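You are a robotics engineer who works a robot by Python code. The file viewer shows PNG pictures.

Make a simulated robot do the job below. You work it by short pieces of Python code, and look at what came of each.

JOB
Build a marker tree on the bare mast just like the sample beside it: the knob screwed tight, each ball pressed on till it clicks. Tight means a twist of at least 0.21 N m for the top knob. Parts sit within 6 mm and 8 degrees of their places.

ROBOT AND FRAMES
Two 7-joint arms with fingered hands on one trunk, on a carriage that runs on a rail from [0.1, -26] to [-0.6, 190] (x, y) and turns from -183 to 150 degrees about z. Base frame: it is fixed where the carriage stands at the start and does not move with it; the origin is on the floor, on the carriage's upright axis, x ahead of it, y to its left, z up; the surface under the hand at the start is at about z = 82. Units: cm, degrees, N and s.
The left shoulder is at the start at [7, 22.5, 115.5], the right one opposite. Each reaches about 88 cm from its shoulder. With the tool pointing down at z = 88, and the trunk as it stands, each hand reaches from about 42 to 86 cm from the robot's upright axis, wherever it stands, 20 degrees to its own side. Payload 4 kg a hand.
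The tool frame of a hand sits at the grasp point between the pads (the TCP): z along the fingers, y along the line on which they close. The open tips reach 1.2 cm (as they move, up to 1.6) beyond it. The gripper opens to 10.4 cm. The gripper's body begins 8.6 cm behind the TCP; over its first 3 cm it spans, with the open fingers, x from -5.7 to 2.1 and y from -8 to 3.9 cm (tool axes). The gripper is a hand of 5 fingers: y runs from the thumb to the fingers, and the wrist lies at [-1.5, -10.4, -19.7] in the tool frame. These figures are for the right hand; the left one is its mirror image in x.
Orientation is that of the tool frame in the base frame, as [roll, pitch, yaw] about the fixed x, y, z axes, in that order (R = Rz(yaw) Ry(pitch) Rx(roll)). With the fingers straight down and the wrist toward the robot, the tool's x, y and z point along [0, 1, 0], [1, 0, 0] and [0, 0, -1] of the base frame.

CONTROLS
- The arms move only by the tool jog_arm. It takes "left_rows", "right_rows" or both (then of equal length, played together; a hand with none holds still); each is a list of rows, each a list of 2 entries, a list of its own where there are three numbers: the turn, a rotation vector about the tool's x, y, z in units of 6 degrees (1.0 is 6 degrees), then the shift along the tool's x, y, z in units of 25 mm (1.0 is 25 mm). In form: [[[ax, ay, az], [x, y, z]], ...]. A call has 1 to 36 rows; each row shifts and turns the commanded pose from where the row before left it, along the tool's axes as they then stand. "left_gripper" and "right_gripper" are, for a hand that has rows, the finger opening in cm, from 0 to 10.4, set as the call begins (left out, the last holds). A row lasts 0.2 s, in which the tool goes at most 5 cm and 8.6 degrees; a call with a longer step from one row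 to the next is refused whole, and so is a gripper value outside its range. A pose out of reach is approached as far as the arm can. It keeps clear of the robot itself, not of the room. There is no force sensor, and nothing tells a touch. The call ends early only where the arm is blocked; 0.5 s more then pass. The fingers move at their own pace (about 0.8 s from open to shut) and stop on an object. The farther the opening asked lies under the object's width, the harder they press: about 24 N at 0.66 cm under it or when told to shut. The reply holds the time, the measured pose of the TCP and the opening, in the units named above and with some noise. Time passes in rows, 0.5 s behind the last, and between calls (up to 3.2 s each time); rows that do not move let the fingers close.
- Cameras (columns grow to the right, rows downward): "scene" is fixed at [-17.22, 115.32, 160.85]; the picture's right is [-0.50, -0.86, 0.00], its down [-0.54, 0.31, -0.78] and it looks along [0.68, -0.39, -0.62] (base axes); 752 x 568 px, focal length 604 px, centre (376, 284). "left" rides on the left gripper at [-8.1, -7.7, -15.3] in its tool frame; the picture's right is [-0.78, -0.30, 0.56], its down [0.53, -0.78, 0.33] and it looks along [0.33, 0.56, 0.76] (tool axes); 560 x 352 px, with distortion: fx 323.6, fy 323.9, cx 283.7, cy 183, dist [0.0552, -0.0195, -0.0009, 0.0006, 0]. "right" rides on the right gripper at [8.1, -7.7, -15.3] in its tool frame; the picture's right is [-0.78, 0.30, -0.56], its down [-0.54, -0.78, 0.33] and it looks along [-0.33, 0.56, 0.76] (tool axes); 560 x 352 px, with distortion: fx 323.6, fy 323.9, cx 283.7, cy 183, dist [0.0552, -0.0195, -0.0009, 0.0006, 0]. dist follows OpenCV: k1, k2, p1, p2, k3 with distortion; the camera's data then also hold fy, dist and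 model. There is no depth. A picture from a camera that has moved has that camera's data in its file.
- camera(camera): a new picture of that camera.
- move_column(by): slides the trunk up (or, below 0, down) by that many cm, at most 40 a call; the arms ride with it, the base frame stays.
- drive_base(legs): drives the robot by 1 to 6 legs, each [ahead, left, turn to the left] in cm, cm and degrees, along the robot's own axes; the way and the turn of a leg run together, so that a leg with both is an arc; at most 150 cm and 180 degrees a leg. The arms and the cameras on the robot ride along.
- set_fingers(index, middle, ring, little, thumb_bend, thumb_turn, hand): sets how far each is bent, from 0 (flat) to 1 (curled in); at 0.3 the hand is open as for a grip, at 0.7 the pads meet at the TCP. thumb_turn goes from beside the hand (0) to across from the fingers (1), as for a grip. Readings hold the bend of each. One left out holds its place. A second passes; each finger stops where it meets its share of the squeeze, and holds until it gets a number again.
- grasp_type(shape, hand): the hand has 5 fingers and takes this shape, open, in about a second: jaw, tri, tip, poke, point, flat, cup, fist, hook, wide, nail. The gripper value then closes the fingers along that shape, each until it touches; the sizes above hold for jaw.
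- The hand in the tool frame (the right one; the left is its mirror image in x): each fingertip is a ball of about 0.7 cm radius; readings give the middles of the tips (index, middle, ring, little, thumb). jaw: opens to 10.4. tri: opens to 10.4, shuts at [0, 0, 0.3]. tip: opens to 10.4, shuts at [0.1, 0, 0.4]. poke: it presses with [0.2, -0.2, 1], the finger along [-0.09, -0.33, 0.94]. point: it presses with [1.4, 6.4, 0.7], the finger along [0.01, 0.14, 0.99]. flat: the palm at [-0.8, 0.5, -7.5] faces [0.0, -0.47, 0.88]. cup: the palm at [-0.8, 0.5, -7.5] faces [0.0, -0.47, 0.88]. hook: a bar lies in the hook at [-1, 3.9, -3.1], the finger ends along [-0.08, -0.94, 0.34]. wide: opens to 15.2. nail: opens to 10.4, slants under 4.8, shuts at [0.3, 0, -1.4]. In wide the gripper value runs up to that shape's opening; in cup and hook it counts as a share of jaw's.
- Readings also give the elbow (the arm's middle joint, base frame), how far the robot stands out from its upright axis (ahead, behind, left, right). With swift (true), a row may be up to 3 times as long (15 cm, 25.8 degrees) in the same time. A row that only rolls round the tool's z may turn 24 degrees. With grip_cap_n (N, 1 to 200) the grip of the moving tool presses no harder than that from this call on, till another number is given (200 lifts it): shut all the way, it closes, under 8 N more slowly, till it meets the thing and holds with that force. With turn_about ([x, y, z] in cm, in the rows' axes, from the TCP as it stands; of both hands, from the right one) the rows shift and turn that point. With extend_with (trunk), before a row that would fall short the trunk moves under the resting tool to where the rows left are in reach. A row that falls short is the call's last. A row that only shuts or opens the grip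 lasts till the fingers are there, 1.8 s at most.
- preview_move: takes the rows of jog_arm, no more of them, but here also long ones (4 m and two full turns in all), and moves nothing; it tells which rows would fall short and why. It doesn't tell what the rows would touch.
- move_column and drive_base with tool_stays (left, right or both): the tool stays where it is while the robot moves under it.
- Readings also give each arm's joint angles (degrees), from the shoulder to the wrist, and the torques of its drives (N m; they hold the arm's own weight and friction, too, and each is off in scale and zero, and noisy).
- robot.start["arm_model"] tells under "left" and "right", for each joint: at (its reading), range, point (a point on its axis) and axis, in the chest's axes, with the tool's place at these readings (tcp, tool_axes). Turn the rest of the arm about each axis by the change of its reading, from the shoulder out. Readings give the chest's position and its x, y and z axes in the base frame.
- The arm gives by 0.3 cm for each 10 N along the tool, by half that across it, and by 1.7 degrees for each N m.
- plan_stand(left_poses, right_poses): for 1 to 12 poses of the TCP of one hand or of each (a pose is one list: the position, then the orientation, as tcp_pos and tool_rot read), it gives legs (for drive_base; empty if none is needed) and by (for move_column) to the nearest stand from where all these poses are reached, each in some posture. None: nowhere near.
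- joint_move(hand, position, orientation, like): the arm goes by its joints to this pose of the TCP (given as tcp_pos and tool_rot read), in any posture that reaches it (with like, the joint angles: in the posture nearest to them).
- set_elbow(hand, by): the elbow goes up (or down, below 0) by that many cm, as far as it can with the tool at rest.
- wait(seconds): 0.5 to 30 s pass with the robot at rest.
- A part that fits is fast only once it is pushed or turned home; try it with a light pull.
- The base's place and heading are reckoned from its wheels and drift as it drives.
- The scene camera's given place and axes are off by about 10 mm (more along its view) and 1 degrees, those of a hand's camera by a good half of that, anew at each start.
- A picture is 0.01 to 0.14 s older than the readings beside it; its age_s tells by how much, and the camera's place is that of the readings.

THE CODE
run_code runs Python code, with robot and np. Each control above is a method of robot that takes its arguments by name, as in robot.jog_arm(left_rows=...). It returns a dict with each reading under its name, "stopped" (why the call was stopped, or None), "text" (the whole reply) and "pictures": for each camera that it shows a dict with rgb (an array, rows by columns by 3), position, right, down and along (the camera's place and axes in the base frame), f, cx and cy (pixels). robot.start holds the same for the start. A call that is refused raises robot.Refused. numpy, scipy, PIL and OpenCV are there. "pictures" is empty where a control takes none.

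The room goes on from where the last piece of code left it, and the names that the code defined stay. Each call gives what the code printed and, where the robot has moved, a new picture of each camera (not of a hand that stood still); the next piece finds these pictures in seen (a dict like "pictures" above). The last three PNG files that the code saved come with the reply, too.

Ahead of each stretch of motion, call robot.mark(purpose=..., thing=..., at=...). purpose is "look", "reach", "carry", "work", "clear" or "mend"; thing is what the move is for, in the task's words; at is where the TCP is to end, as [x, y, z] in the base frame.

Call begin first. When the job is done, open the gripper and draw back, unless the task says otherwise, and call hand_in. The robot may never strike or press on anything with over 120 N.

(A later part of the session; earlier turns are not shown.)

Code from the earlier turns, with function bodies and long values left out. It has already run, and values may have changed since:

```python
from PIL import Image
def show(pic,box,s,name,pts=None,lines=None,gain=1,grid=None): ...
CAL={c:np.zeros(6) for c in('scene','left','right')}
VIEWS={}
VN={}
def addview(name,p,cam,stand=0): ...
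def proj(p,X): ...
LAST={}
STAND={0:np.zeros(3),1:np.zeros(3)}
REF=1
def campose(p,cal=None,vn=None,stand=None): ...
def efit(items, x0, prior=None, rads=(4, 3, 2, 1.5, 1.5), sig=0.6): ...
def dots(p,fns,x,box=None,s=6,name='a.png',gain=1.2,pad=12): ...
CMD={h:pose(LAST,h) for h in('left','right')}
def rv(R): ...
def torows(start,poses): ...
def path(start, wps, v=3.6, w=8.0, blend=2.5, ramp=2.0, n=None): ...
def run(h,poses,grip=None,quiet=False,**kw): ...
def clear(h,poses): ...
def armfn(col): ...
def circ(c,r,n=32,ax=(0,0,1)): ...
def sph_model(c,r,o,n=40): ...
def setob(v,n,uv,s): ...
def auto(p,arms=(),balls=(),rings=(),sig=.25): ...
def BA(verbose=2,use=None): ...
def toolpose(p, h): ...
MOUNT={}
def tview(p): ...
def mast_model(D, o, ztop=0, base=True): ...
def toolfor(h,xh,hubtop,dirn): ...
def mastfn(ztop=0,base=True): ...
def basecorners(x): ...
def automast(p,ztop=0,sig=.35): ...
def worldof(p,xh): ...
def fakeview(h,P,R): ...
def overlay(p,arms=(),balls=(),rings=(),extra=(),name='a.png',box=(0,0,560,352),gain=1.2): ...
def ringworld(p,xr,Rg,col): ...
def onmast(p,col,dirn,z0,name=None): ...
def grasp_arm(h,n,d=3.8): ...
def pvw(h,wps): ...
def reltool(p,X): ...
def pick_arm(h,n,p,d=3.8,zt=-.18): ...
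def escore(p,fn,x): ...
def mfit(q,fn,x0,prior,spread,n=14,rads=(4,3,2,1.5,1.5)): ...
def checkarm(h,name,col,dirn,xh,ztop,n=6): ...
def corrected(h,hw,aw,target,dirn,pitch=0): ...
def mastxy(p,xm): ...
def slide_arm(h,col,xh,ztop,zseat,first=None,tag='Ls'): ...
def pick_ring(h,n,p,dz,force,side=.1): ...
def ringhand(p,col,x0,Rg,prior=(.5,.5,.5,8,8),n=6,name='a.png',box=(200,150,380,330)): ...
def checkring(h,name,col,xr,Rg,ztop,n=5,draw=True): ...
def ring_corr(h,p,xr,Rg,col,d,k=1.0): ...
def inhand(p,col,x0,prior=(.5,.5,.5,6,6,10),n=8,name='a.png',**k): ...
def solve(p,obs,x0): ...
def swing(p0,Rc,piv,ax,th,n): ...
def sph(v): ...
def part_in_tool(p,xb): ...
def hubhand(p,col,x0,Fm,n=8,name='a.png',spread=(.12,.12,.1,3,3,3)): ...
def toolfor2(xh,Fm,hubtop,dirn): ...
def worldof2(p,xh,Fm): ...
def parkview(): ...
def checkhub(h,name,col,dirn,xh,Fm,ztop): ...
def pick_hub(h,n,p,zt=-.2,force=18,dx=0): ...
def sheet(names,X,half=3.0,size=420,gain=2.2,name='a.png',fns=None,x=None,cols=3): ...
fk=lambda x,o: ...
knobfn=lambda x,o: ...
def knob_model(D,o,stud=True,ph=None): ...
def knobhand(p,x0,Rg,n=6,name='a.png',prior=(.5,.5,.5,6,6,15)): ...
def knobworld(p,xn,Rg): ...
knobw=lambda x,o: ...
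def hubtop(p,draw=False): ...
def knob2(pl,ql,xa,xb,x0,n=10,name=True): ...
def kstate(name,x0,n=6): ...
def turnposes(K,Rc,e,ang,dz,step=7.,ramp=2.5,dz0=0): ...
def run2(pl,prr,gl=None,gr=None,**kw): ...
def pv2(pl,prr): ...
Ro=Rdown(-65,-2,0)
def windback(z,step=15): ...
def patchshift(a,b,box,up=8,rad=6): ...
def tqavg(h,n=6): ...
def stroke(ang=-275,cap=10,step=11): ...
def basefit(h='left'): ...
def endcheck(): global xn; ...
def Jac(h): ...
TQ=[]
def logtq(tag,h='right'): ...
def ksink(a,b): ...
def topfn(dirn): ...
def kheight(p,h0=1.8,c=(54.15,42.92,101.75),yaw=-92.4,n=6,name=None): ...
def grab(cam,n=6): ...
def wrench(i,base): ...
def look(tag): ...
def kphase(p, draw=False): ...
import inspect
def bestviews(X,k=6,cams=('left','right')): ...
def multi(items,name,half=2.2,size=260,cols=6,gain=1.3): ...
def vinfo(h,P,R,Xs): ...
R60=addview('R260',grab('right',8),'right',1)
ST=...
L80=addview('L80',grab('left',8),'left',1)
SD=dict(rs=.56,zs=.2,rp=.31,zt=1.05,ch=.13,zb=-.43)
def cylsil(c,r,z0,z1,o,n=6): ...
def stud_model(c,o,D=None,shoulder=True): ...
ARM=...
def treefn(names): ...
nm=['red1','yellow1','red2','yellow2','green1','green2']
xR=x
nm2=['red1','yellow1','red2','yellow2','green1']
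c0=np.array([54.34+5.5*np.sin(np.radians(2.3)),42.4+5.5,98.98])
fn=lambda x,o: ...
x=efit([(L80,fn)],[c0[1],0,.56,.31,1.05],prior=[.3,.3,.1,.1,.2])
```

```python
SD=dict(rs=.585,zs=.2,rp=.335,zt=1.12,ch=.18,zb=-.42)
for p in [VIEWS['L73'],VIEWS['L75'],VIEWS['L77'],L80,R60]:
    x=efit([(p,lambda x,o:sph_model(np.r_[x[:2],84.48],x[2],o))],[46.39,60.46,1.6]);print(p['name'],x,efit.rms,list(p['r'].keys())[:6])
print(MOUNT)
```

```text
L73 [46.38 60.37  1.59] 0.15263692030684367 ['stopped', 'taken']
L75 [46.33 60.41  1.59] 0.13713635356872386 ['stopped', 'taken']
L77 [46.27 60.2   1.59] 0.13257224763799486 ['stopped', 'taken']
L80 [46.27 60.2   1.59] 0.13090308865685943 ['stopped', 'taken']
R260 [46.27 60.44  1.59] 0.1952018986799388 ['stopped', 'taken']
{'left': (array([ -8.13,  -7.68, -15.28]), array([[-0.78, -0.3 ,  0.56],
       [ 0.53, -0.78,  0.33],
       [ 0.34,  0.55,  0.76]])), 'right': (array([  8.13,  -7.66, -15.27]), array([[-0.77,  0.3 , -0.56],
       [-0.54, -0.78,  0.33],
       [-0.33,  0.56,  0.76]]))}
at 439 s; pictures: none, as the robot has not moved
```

```python
for n in ['L73','L74','L75','L76','L77','L80']:
    p=VIEWS[n];x=efit([(p,lambda x,o:sph_model(x[:3],1.59,o))],[46.35,60.35,84.48]);t,A=reltool(p,x);P,R=toolpose(p,'left')
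    print(n,'world',x,'tool',t,'tcp',P,'rot',rv(R@Ro.T),'uv',proj(p,x)[0], VN.get(n))
print(LAST['left_tcp_pos'],LAST['left_tool_rot'],CMD['left'][0])
print(CAL,STAND,REF)
```

```text
L73 world [46.36 60.38 84.51] tool [ 0.15 -0.2   5.45] tcp [46.25 60.32 89.96] rot [-0.1   0.18 -0.55] uv [322.11 256.78] None
L74 world [46.38 60.34 84.5 ] tool [ 0.11 -0.16  5.5 ] tcp [46.28 60.33 90.  ] rot [-0.1   0.14 -0.54] uv [322.68 256.16] None
L75 world [46.32 60.41 84.5 ] tool [ 0.08 -0.21  5.47] tcp [46.28 60.37 89.97] rot [ 0.01  0.2  -0.43] uv [323.1  256.41] None
L76 world [46.29 60.33 84.56] tool [ 0.24 -0.22  5.57] tcp [46.09 60.2  90.13] rot [ 0.    0.12 -0.55] uv [321.83 257.89] None
L77 world [46.26 60.2  84.5 ] tool [ 0.08 -0.2   5.48] tcp [46.2  60.16 89.98] rot [ 0.01  0.15 -0.49] uv [323.08 256.39] None
L80 world [46.27 60.2  84.49] tool [ 0.09 -0.2   5.5 ] tcp [46.2  60.15 89.99] rot [ 0.    0.15 -0.49] uv [323.09 256.49] None
[46.35, 60.47, 89.9] [178.2, 0.2, 24.6] [46.39 60.46 89.97]
{'scene': array([-0.31,  0.46, -0.95,  0.87,  0.66, -0.12]), 'left': array([ 0.16,  0.18,  0.14,  0.34, -0.09,  0.17]), 'right': array([-0.55, -0.1 ,  0.5 , -0.78, -0.03, -0.04])} {0: array([ 0.06,  0.02, -0.02]), 1: array([0., 0., 0.])} 1
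at 439 s; pictures: none, as the robot has not moved
```

```python
def tipfns(h,idx=(0,1,4),r=.7):
    return [(lambda x,o,i=i:sph_model(np.array(LAST[h+'_fingertips'][i]),r,o,24)) for i in idx]
dots(tview(L80),tipfns('left'),None,box=(220,150,360,330),name='b.png',gain=1.5)
P0,R0=CMD['left'];Pg=P0+R0@np.array([0.13,-0.27,5.13]);print(Pg)
robot.mark(purpose='reach',thing='orange ball',at=[round(float(v),1) for v in Pg])
r=run('left',path(CMD['left'],[(Pg,R0,.5)]),grip=4.4)
L81=addview('L81',grab('left',6),'left',1);R61=addview('R261',grab('right',6),'right',1)
q=tview(L81);x=efit([(q,lambda x,o:sph_model(x[:3],1.59,o))],[0,0,.35]);print('ball in tool',x,efit.sd,efit.rms,efit.n)
dots(q,tipfns('left')+[lambda x,o:sph_model(x[:3],1.59,o)],x,box=(220,150,360,330),name='a.png',gain=1.5)
show(R61,(20,50,130,140),10,'c.png')
```

```text
[46.47 60.59 84.83]
left t 440.5 stopped None pos [46.3  60.61 84.78] err [-0.17  0.02 -0.05] roterr [ 0.1   0.27 -0.4 ] open 4.39
  tips [[-0.85, 2.92, 0.43], [0.81, 2.94, 0.38], [2.51, -0.67, -5.54], [3.62, -0.82, -6.22], [-0.05, -2.99, 0.35]] bend [0.53, 0.53, 0.95, 0.96, 0.53, 1.0]
  q [91.7, 24.8, -111.8, 108.8, 63.1, -34.1, 33.2] tq [21.79, 0.29, 8.52, -0.85, -0.48, 1.04, 0.05] elbow [38.5, 100.87, 115.59] chest [-0.24, 65.79, 115.35]
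ball in tool [0.02 0.08 0.42] [0.04 0.04 0.07] 0.12463046862180432 40
at 441 s; pictures: scene, left, b.png, a.png, c.png
```

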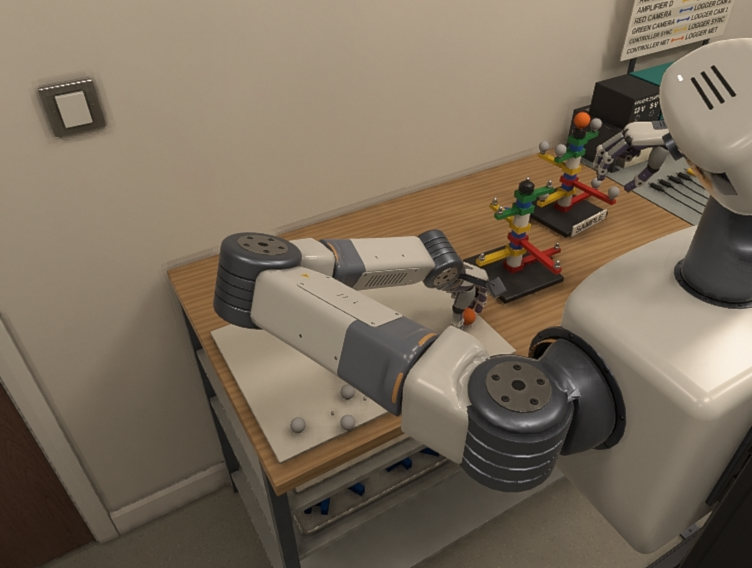

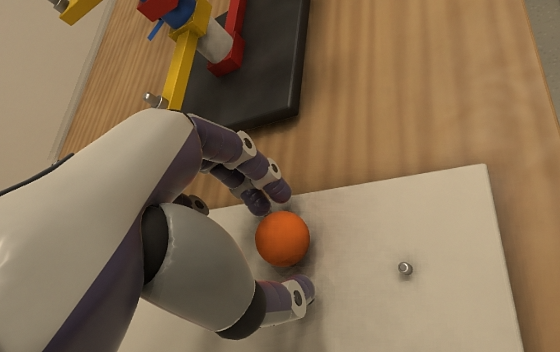

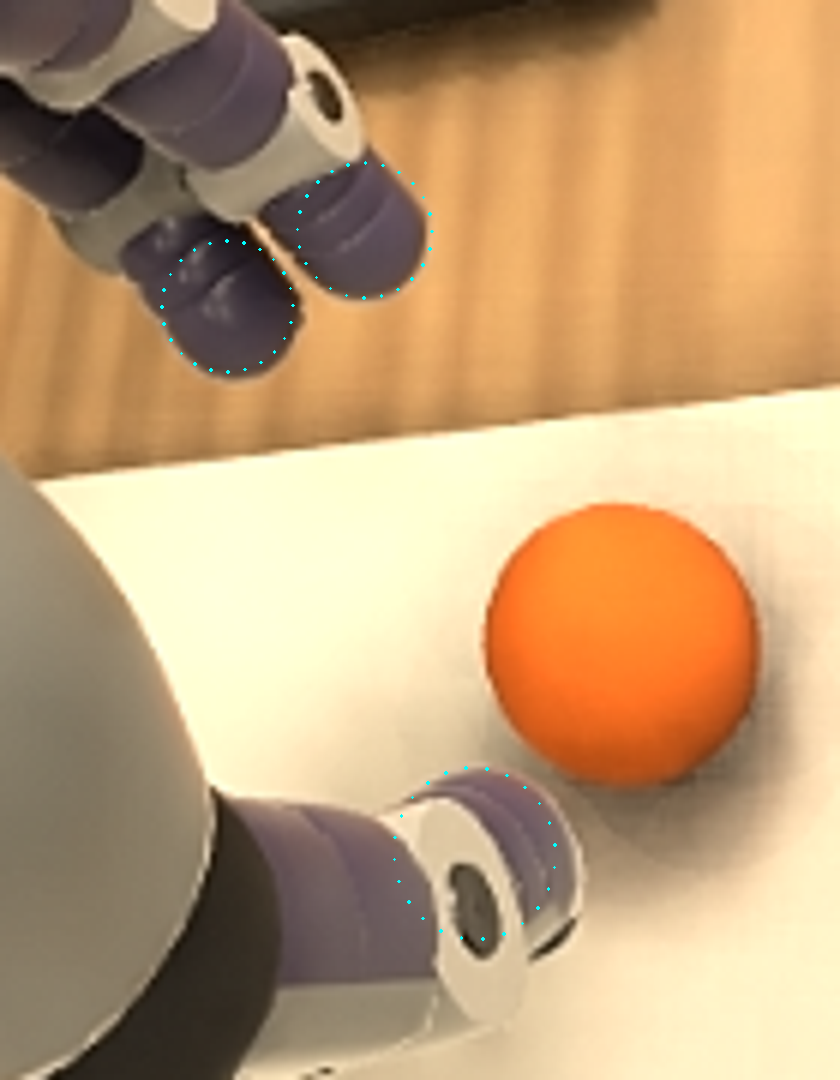

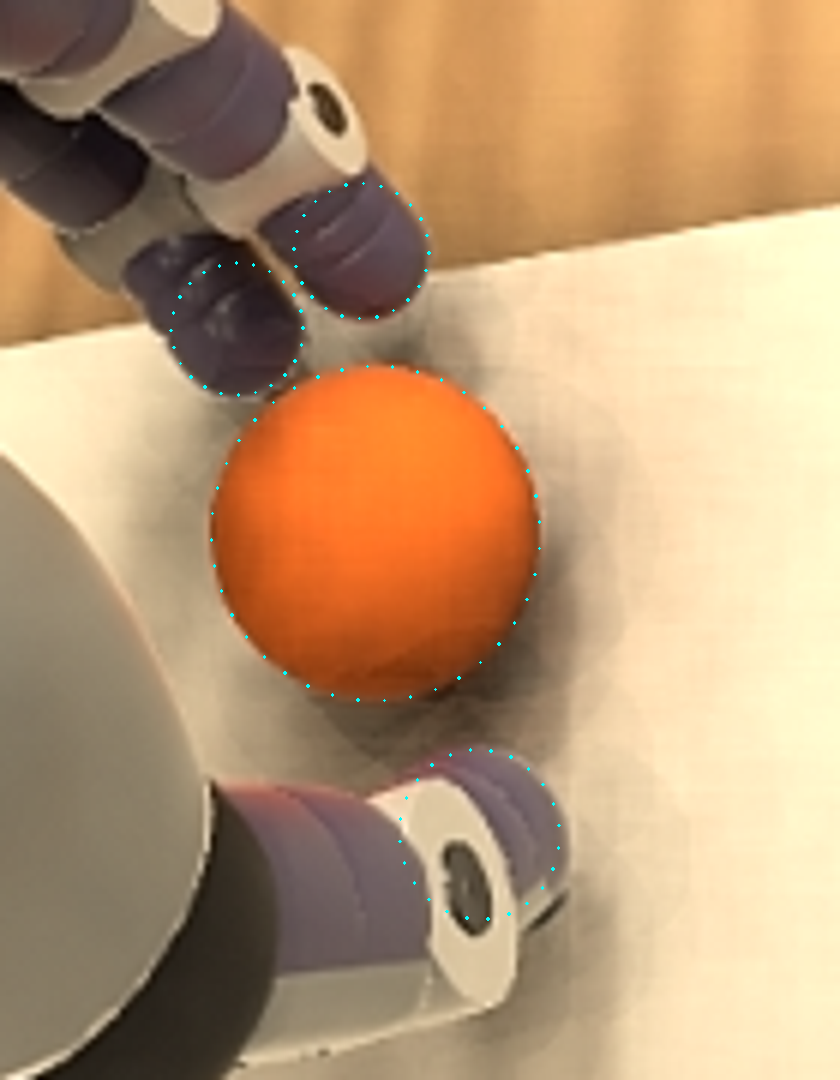

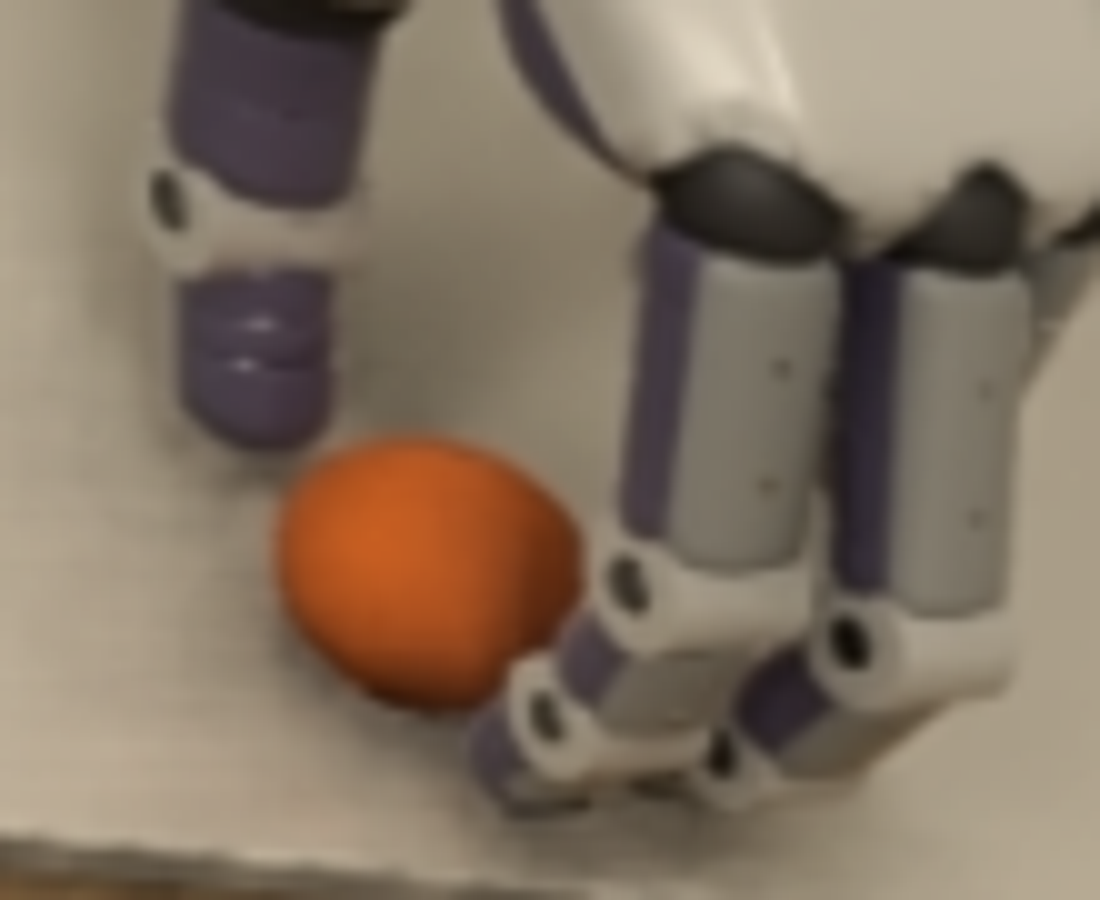

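```python
r=run('left',[CMD['left']],grip=2.2,grip_cap_n=7)
L82=addview('L82',grab('left',6),'left',1);R62=addview('R262',grab('right',6),'right',1)
q=tview(L82);x=efit([(q,lambda x,o:sph_model(x[:3],1.59,o))],[0,0,.35]);print('ball in tool',x,efit.sd,efit.rms,efit.n)
dots(q,tipfns('left')+[lambda x,o:sph_model(x[:3],1.59,o)],x,box=(220,150,360,330),name='a.png',gain=1.5)
show(R62,(20,50,130,140),10,'c.png')
```

```text
left t 442.1 stopped None pos [46.3  60.62 84.77] err [-0.17  0.03 -0.06] roterr [ 0.1   0.27 -0.4 ] open 2.57
  tips [[-0.9, 1.88, 0.37], [0.83, 1.94, 0.41], [2.38, -0.65, -6.09], [3.65, -0.73, -6.5], [0.0, -2.14, 0.3]] bend [0.61, 0.61, 0.99, 1.0, 0.59, 1.0]
  q [91.7, 24.8, -111.8, 108.8, 63.1, -34.1, 33.2] tq [22.44, 0.2, 8.76, -0.47, -0.37, 0.97, 0.06] elbow [38.37, 101.17, 115.39] chest [-0.23, 65.78, 115.35]
ball in tool [ 0.08 -0.01  0.39] [0.05 0.05 0.08] 0.13121874999125954 39
at 442 s; pictures: scene, left, a.png, c.png
```

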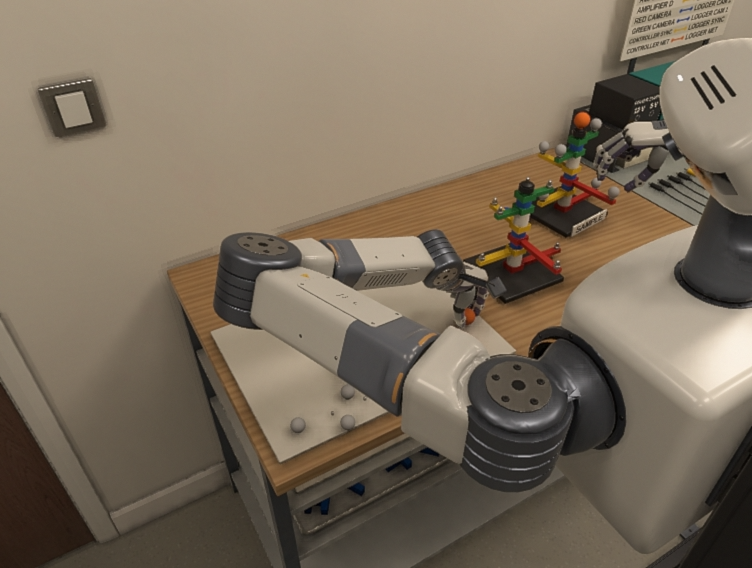

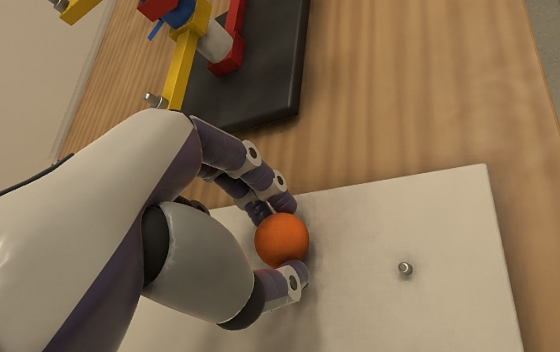

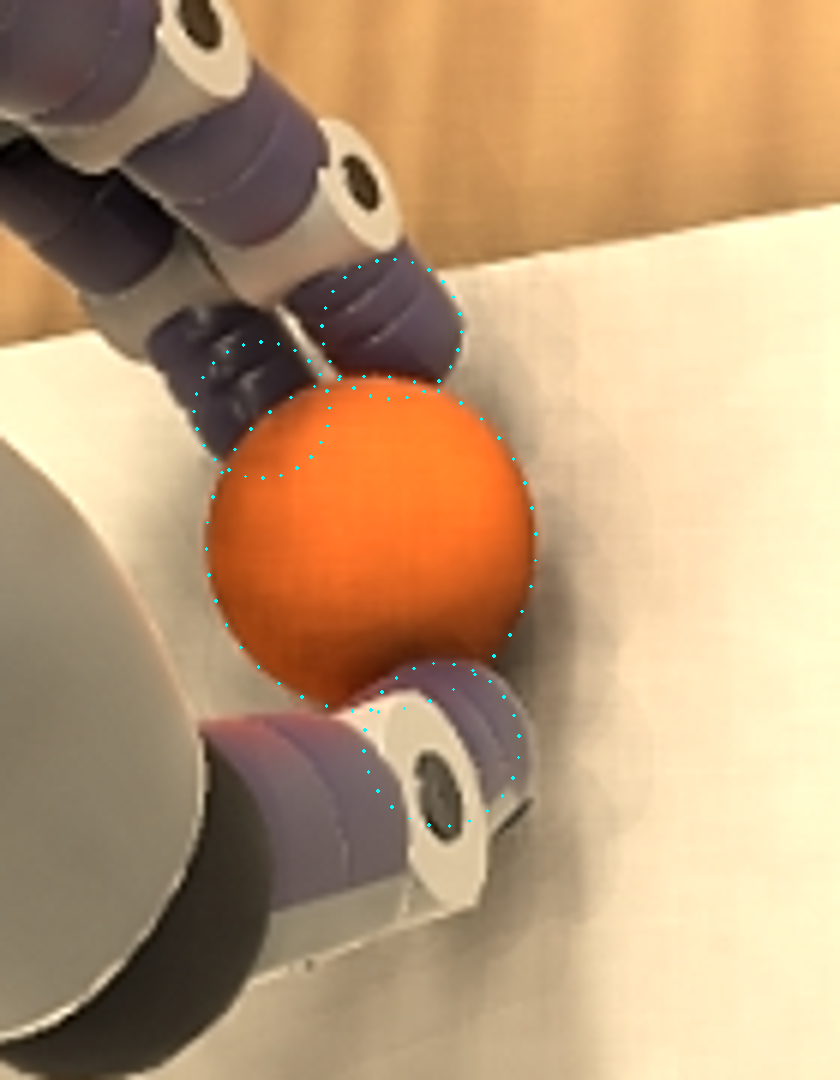

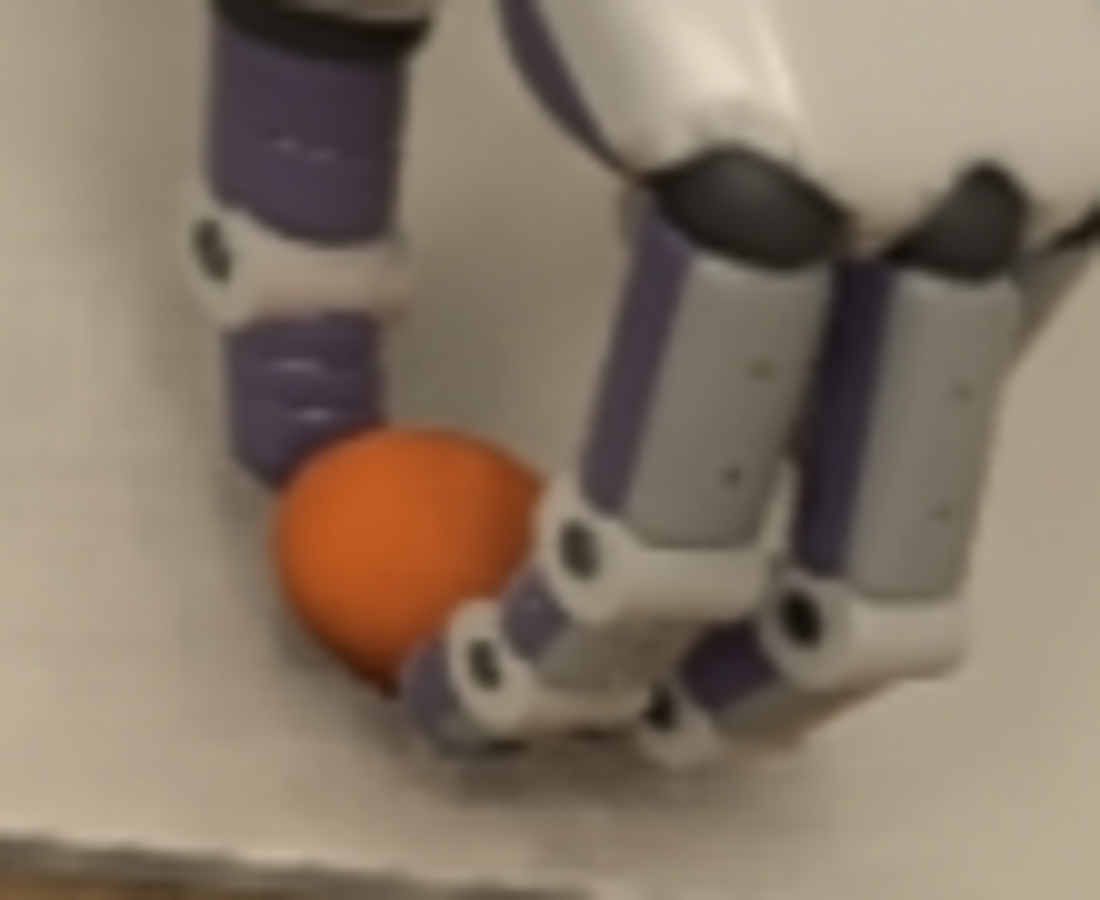

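```python
P0,R0=CMD['left'];Ph=np.array([54.45,42.65,108.7])
ps=path(CMD['left'],[(P0+[0,0,2.5],R0,.4),((48,57,102),R0),((52.8,46,109.8),R0),(Ph,R0,.6)])
clear('left',ps);print(len(ps))
t=robot.preview_move(left_rows=torows(CMD['left'],ps))['text'];print(t)
if 'every row' in t:
    robot.mark(purpose='carry',thing='orange ball',at=[54.4,42.7,106.3])
    r=run('left',ps,grip=2.0,grip_cap_n=14)
    L83=addview('L83',grab('left',8),'left',1);R63=addview('R263',grab('right',8),'right',1)
    show(L83,(230,180,370,320),8,'a.png',gain=1.4);show(R63,(230,30,350,150),9,'b.png',gain=1.3)
```

```text
arm axis clearance {'mast': np.float64(27.3), 's_top': np.float64(44.6), 's_gL': np.float64(43.4)} allok True q end [108.  -6. -93.  65. 104. -54.   7.] elbow [ 38.71  82.85 125.73]
14
every row is in reach
left fingertips at the last pose, as now bent (base frame): [[54.3, 40.5, 108.2], [55.9, 41.2, 108.2], [56.2, 44.5, 114.6], [57.2, 45.1, 115.2], [53.5, 44.5, 108.2]]
left t 445.4 stopped None pos [ 54.38  42.73 108.49] err [-0.07  0.08 -0.21] roterr [ 0.15  0.4  -0.4 ] open 2.3
  tips [[-0.91, 1.74, 0.31], [0.83, 1.94, 0.41], [2.6, -0.38, -6.54], [3.64, -0.56, -7.11], [0.0, -2.14, 0.3]] bend [0.61, 0.61, 1.0, 1.0, 0.6, 1.0]
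  q [107.8, -5.9, -93.2, 64.8, 104.4, -54.4, 6.4] tq [25.08, 2.46, 7.82, -2.35, -0.21, 1.25, 0.11] elbow [38.36, 82.74, 125.53] chest [-0.26, 65.67, 115.47]
at 445 s; pictures: scene, left, a.png, b.png
```

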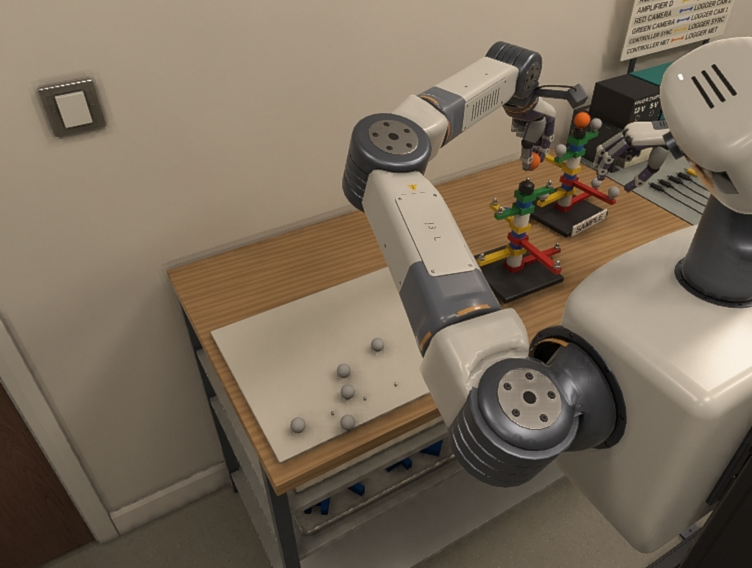

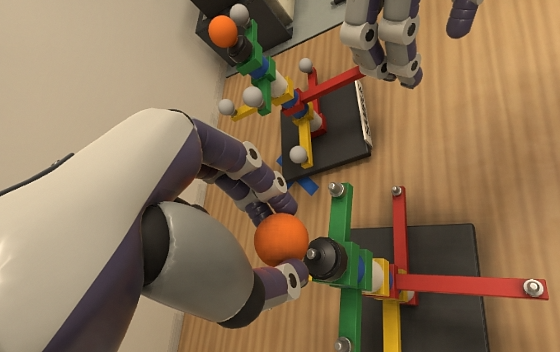

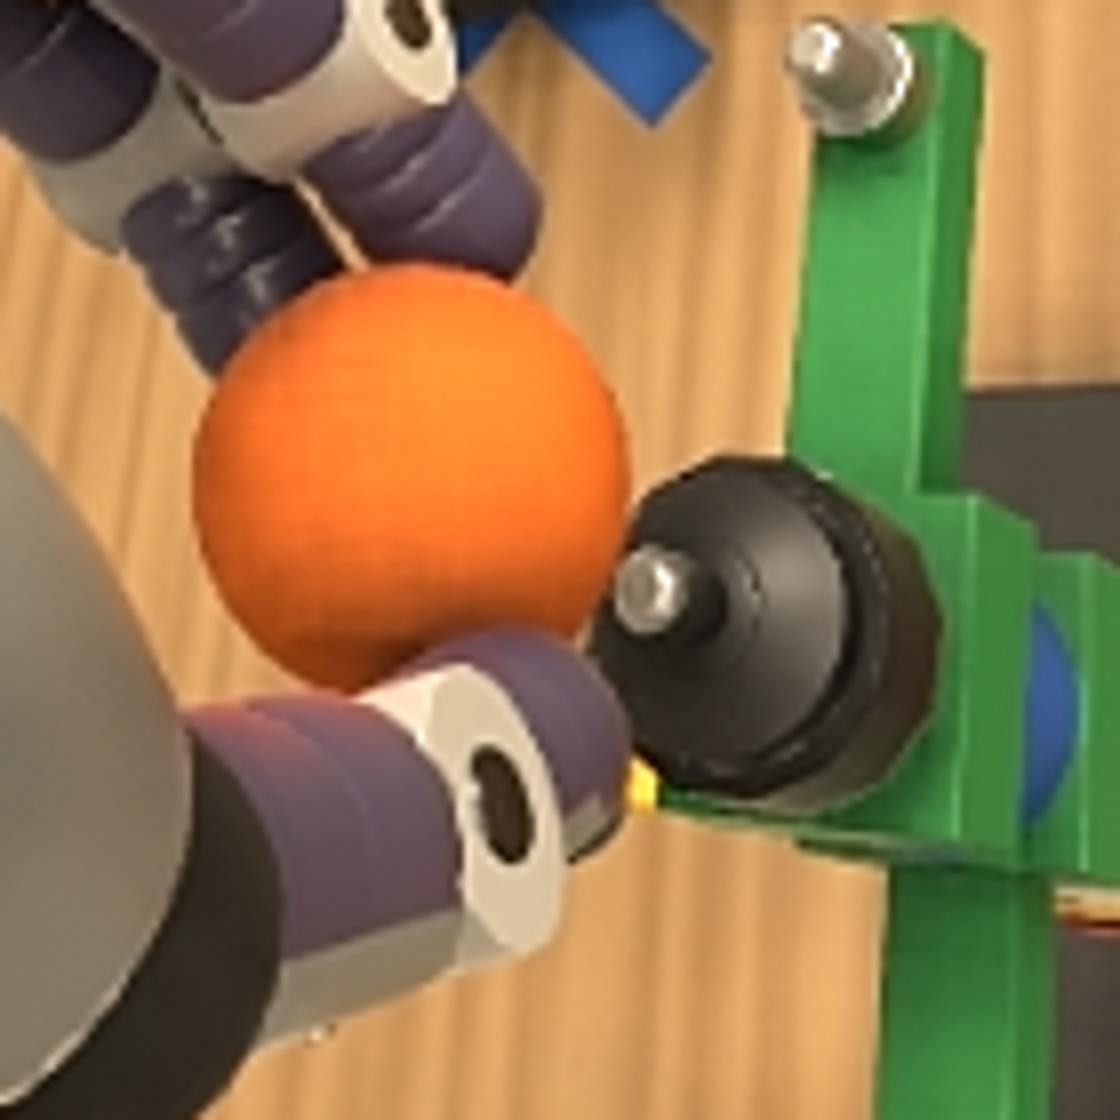

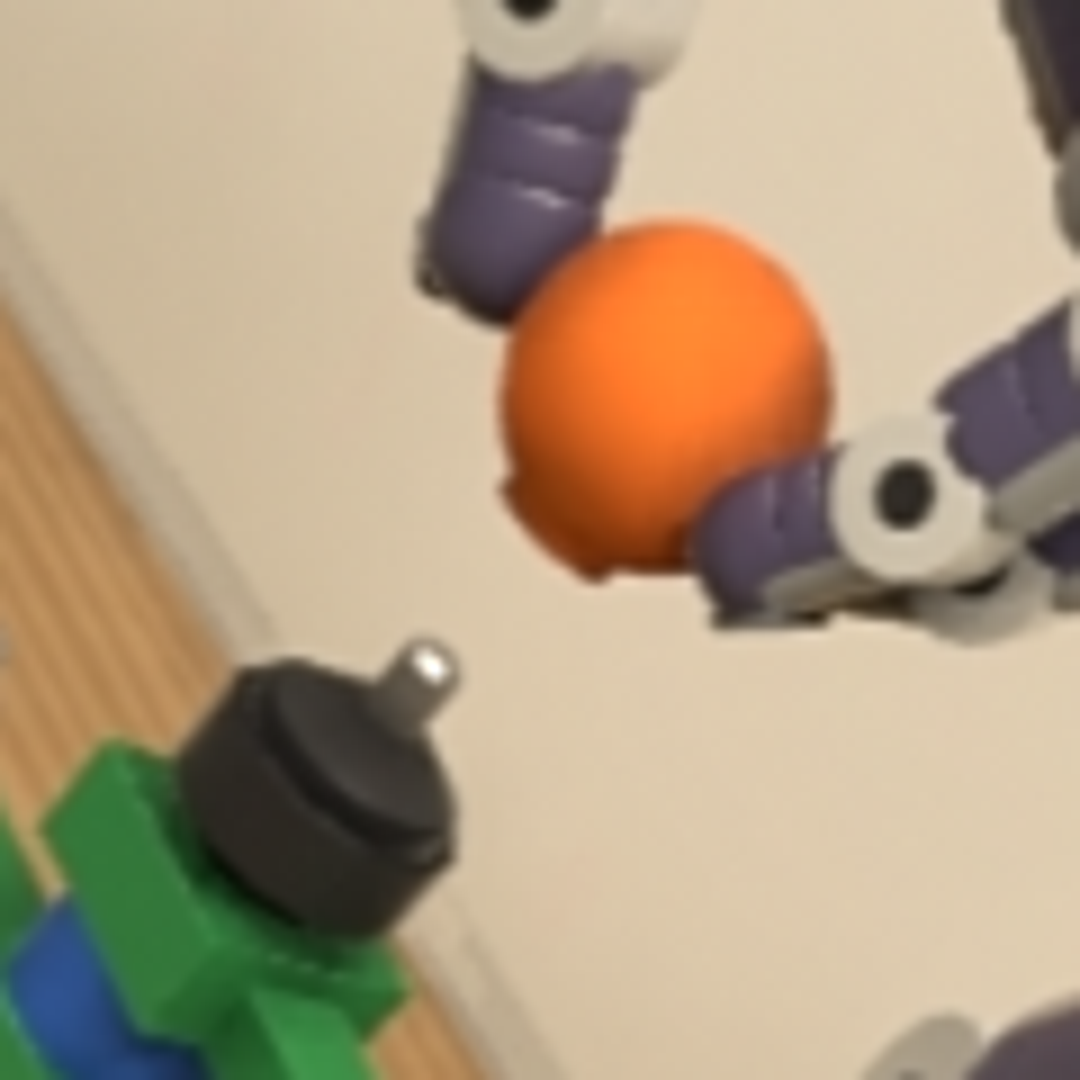

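```python
BD={'orange':dict(r=1.59,rc=.68,h=1.72),'grey':dict(r=1.2,rc=.65,h=1.3)}
def collar_model(c,ax,D,o):
    ax=ax/np.linalg.norm(ax);b=c-ax*D['h'];P,T,N=circ(b,D['rc'],36,ax)
    v=(o-b)/np.linalg.norm(o-b);vh=v-ax*(v@ax);vh/=np.linalg.norm(vh)
    vis=(N@vh>-.05) if v@ax>0 else (N@vh<.05)
    t=np.cross(ax,vh);Q=np.array([b+s*t*D['rc']+ax*z for s in(1,-1) for z in(.05,.12)])
    P=np.r_[P,Q];T=np.r_[T,np.tile(ax,(4,1))];vis=np.r_[vis,np.ones(4,bool)]
    d=P-o;d/=np.linalg.norm(d,axis=1)[:,None];w=c-o;dist=np.sqrt(np.maximum(0,w@w-(d@w)**2));vis&=dist>D['r']+.04
    return P,T,vis
def occl(P,o,spheres):
    d=P-o;L=np.linalg.norm(d,axis=1);d=d/L[:,None];hid=np.zeros(len(P),bool)
    for c,r in spheres:
        w=c-o;t=d@w;dist=np.sqrt(np.maximum(0,w@w-t*t));hid|=(dist<r)&(t<L+r)
    return hid
def fingerspheres(h,c,R,tipz=.37):
    # rough finger shapes round a ball held at c
    t=np.array(LAST[h+'_fingertips']);S=[];b=np.array([0,0,tipz])
    for i,dv,rr in[(0,[0,.8,-.6],.78),(1,[0,.8,-.6],.78),(4,[0,-.3,-.95],.88)]:
        for s in(0,.7,1.4,2.1):S.append((c+R@(t[i]+s*np.array(dv)-b),rr))
    return S
def ballfn(c,ax,D,o,h,R):
    P,T,vis=sph_model(c,D['r'],o,56);Pc,Tc,vc=collar_model(c,ax,D,o)
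    n=(P-c)/D['r'];vis=vis&(n@ax>-np.sqrt(1-(D['rc']*1.12/D['r'])**2))
    P=np.r_[P,Pc];T=np.r_[T,Tc];vis=np.r_[vis,vc]
    if h: vis&=~occl(P,o,fingerspheres(h,c,R))
    return P,T,vis
def relfit(views,stud,kind,h,d0,name='a.png',tilt=6,free=False):
    D=BD[kind];S0=ST[stud];R=CMD[h][1] if h else None;items=[];n=len(views);offs=[]
    for i,p in enumerate(views):
        nm_=[k for k in ARM if k in RELARMS] ;x=efit([(p,treefn(nm_))],np.r_[xR[:3],[xR[3+nm.index(k)] for k in nm_]],prior=[.3,.3,.2]+[.3]*len(nm_));offs.append(x[:3]-xR[:3])
    def mk_(i):
        def fn(x,o):
            s=S0+x[5+3*i:8+3*i];c=s+[0,0,SD['zt']]+x[:3];ax=np.r_[np.tan(np.radians(x[3:5])),1];ax/=np.linalg.norm(ax)
            DD=dict(D,rc=x[-2],h=x[-1]) if free else D
            A=ballfn(c,ax,DD,o,h,R);P,T,v=stud_model(s,o,shoulder=stud!='top');v=v&~occl(P,o,[(c,D['r']+.08),(c-ax*(D['h']-.45),.75)]+(fingerspheres(h,c,R) if h else []))
            return np.r_[A[0],P],np.r_[A[1],T],np.r_[A[2],v]
        return fn
    items=[(p,mk_(i)) for i,p in enumerate(views)]
    x0=np.r_[d0,0,0,np.concatenate(offs)];pri=[.6,.6,.6,tilt,tilt]+[.12]*(3*n)
    if free:x0=np.r_[x0,D['rc'],D['h']];pri+=[.1,.2]
    x=efit(items,x0,prior=pri,rads=(5,3,2,1.5,1.2),sig=.4)
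    ax=np.r_[np.tan(np.radians(x[3:5])),1];mouth=x[:3]-ax*(x[-1] if free else D['h'])
    print('ball-pin top',x[:3],'sd',efit.sd[:3],'tilt',x[3:5],efit.sd[3:5],'mouth',mouth,'rms',round(efit.rms,2),efit.n);print('  tree offs',np.concatenate(offs),'stud offs',x[5:])
    if name:
        ims=[]
        for (p,fn),i in zip(items,range(n)):
            X=S0+x[5+3*i:8+3*i]+[0,0,SD['zt']]+x[:3]*.6;u=proj(p,X)[0];o,Rc=campose(p);rr=3.6*p['f']/(Rc@(X-o))[2]
            ims.append(dots(p,[fn],x,box=(u[0]-rr,u[1]-rr,u[0]+rr,u[1]+rr),s=700/(2*rr),name=None,gain=1.4).resize((700,700)))
        im=Image.new('RGB',(700*n,700))
        for i,a in enumerate(ims):im.paste(a,(700*i,0))
        im.save(name)
    relfit.x=x;return x[:3],mouth
RELARMS=nm
ST['top']=np.r_[xR[:2],103.85]
d,m=relfit([L83,R63],'top','orange','left',[0,0,3.2],free=True)
```

```text
ball-pin top [ 0.02 -0.06  3.31] sd [0.02 0.01 0.03] tilt [-0.13 -0.04] [3.14 2.53] mouth [ 0.02 -0.06  1.68] rms 0.13 139
  tree offs [ 0.01 -0.38 -0.09 -0.08 -0.06 -0.1 ] stud offs [-0.02 -0.39 -0.15 -0.1  -0.07 -0.14  0.68  1.63]
at 445 s; pictures: a.png
```

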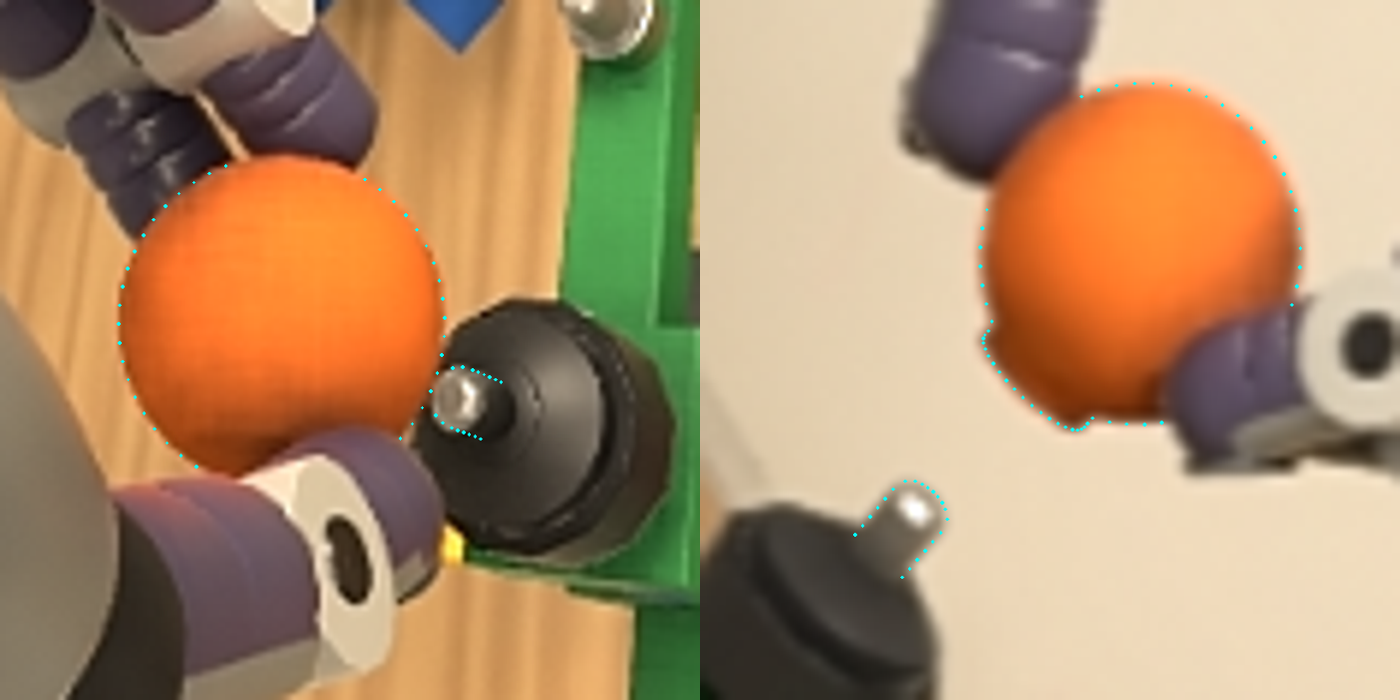

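```python
BD['orange'].update(h=1.63)
logtq('o_hover','left')
P0,R0=CMD['left'];P1=P0+[-0.02,0.06,-2.1]
robot.mark(purpose='work',thing='orange ball',at=[54.4,42.7,105.8])
r=run('left',path(CMD['left'],[(P0+[-0.02,0.06,-1.2],R0,.3),(P1,R0,.12)]))
logtq('o_on','left')
L84=addview('L84',grab('left',6),'left',1);R64=addview('R264',grab('right',8),'right',1)
def balltool(p,kind,x0=(0,0,.37)):
    q=tview(p);h=p['cam'];D=BD[kind]
    def fn(x,o):
        P,T,v=sph_model(x[:3],D['r'],o,56);return P,T,v&~occl(P,o,fingerspheres(h,np.array([0,0,.37]),np.eye(3)))
    x=efit([(q,fn)],x0,prior=[.4,.4,.4]);print('ball in tool',x,'uv',proj(q,x)[0],round(efit.rms,2),efit.n);return x
balltool(L83,'orange');balltool(L84,'orange')
d,m=relfit([L84,R64],'top','orange','left',[0,0,1.25])
```

```text
o_hover tq [25.08  2.46  7.82 -2.35 -0.21  1.25  0.11] dz-axis [-0.    0.95 -0.3  -0.95 -0.05 -0.07  0.78] roterr [ 0.15  0.4  -0.4 ]
left t 447.0 stopped None pos [ 54.31  42.74 106.35] err [-0.12  0.03 -0.25] roterr [ 0.06  0.36 -0.4 ] open 2.3
  tips [[-0.91, 1.74, 0.31], [0.83, 1.94, 0.41], [2.6, -0.38, -6.54], [3.64, -0.56, -7.11], [0.14, -2.02, 0.38]] bend [0.62, 0.61, 1.0, 1.0, 0.6, 1.0]
  q [104.5, -5.4, -92.0, 66.5, 99.8, -54.1, 8.1] tq [26.11, 1.51, 8.61, -2.1, -0.01, 1.06, 0.03] elbow [39.18, 83.22, 123.98] chest [-0.25, 65.67, 115.45]
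o_on tq [26.11  1.51  8.61 -2.1  -0.01  1.06  0.03] dz-axis [-0.    0.97 -0.25 -0.97 -0.05 -0.08  0.78] roterr [ 0.06  0.36 -0.4 ]
ball in tool [ 0.1  -0.04  0.36] uv [281.03 240.18] 0.17 39
ball in tool [ 0.14 -0.02  0.42] uv [281.01 240.42] 0.18 40
ball-pin top [-0.01  0.    1.12] sd [0.09 0.07 0.09] tilt [-0.11 -1.12] [2.88 2.26] mouth [-0.01  0.03 -0.51] rms 0.12 98
  tree offs [-0.04 -0.25  0.01 -0.1  -0.07 -0.04] stud offs [-0.01 -0.27  0.   -0.1  -0.09 -0.03]
at 447 s; pictures: scene, left, a.png
```

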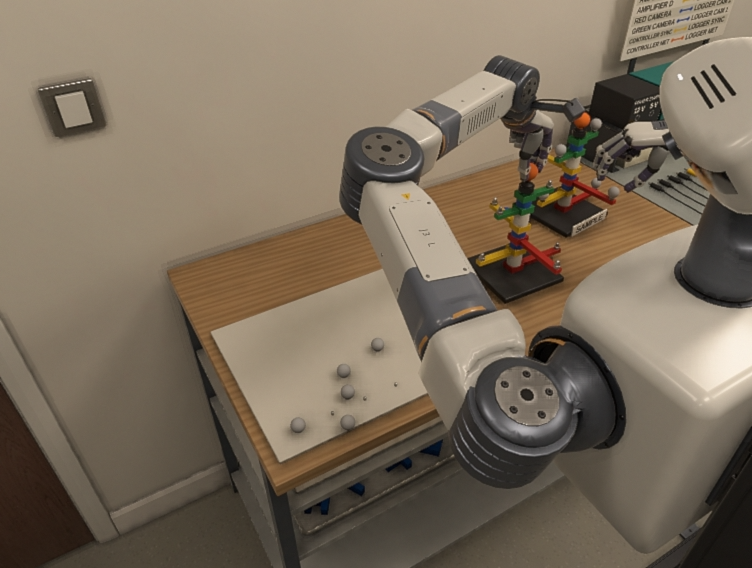

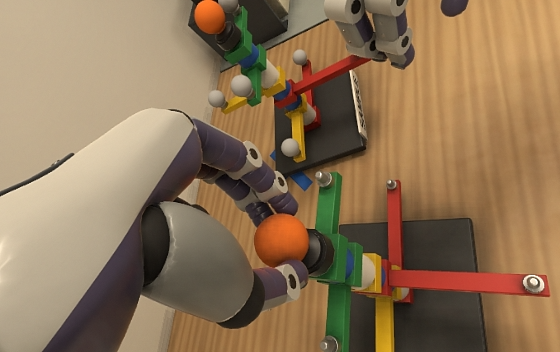

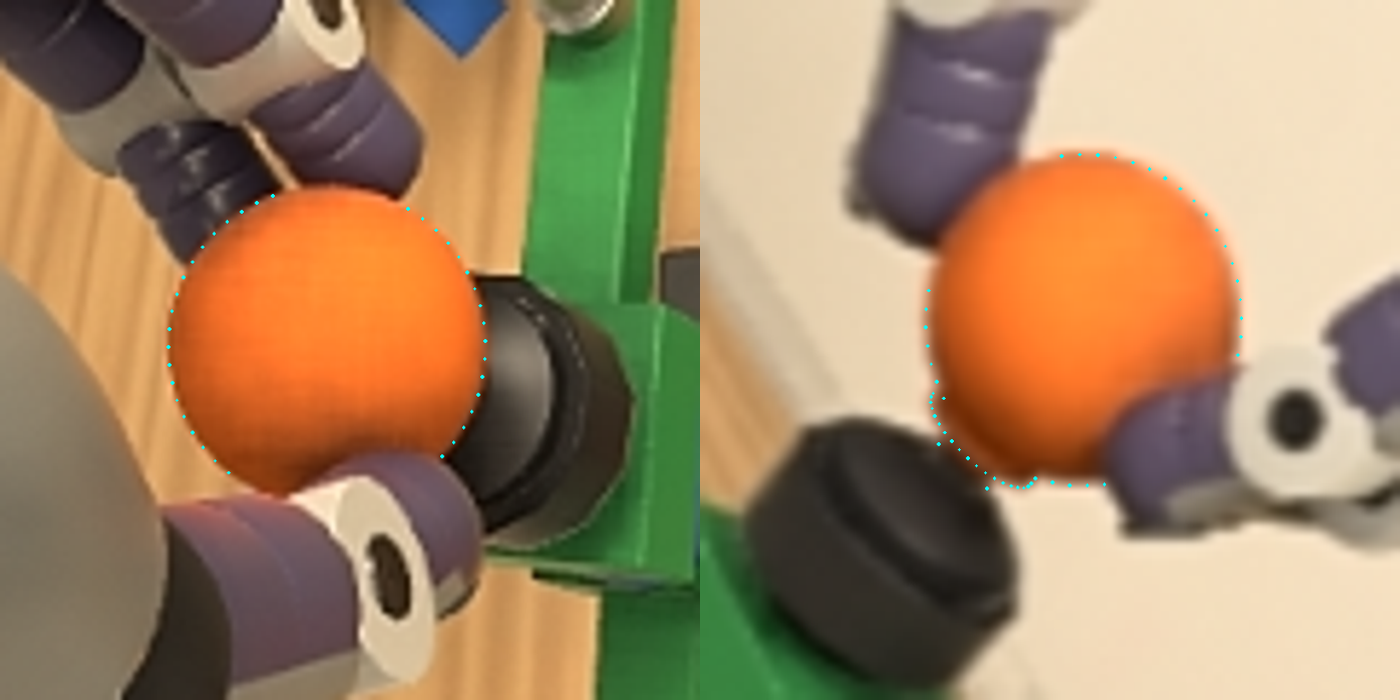

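```python
def treeoff(p,arms=None):
    nm_=arms or nm;x=efit([(p,treefn(nm_))],np.r_[xR[:3],[xR[3+nm.index(k)] for k in nm_]],prior=[.3,.3,.2]+[.3]*len(nm_));return x[:3]-xR[:3]
def ballz(p,stud,kind,h=None,z0=None,name=None):
    D=BD[kind];off=treeoff(p);s=ST[stud]+off;o,Rc=campose(p);v=(s-o)[:2];t=np.r_[-v[1],v[0],0]/np.linalg.norm(v)
    z0=z0 or (2.0 if stud=='top' else 1.55)
    fn=lambda x,o:ballfn(s+[0,0,x[0]]+t*x[1],np.array([0,0,1.]),D,o,h,CMD[h][1] if h else None)
    x=efit([(p,fn)],[z0,0],prior=[.5,.3],sig=.4);print(p.get('name'),stud,'ball above hub top',round(x[0],3),'side',round(x[1],2),'rms',round(efit.rms,2),efit.n,'off',off)
    if name:dots(p,[fn],x,name=name,s=12,pad=25,gain=1.4)
    return x[0]
ballz(R64,'top','orange','left',2.25)
P0,R0=CMD['left']
r=run('left',path(CMD['left'],[(P0+[0,0,-.7],R0,.08)]))
logtq('o_press','left');wrench(len(TQ)-1,[len(TQ)-2,len(TQ)-3])
L85=addview('L85',grab('left',6),'left',1);R65=addview('R265',grab('right',8),'right',1)
balltool(L85,'orange');ballz(R65,'top','orange','left',name='a.png')
```

```text
R264 top ball above hub top 2.242 side 0.0 rms 0.16 50 off [-0.1  -0.07 -0.04]
left t 448.6 stopped None pos [ 54.34  42.69 105.79] err [-0.09 -0.02 -0.11] roterr [ 0.01  0.22 -0.4 ] open 2.46
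  tips [[-0.8, 1.78, 0.4], [0.97, 1.8, 0.41], [2.6, -0.38, -6.54], [3.64, -0.56, -7.11], [0.01, -2.12, 0.26]] bend [0.62, 0.62, 1.0, 1.0, 0.59, 1.0]
  q [104.0, -5.3, -92.3, 66.8, 99.3, -53.6, 8.4] tq [23.41, 1.66, 7.17, -1.95, -0.13, 0.73, 0.03] elbow [39.45, 83.01, 123.28] chest [-0.28, 65.68, 115.45]
o_press tq [23.41  1.66  7.17 -1.95 -0.13  0.73  0.03] dz-axis [ 0.    0.97 -0.24 -0.97 -0.04 -0.09  0.78] roterr [ 0.01  0.22 -0.4 ]
o_press F [ 0.2 -0.1 -3.8] M [-0.02  0.03 -0.03] sd Mz 0.12
ball in tool [ 0.16 -0.01  0.36] uv [280.17 240.28] 0.1 39
R265 top ball above hub top 1.778 side 0.01 rms 0.14 53 off [-0.08 -0.07 -0.09]
at 449 s; pictures: scene, left, a.png
```

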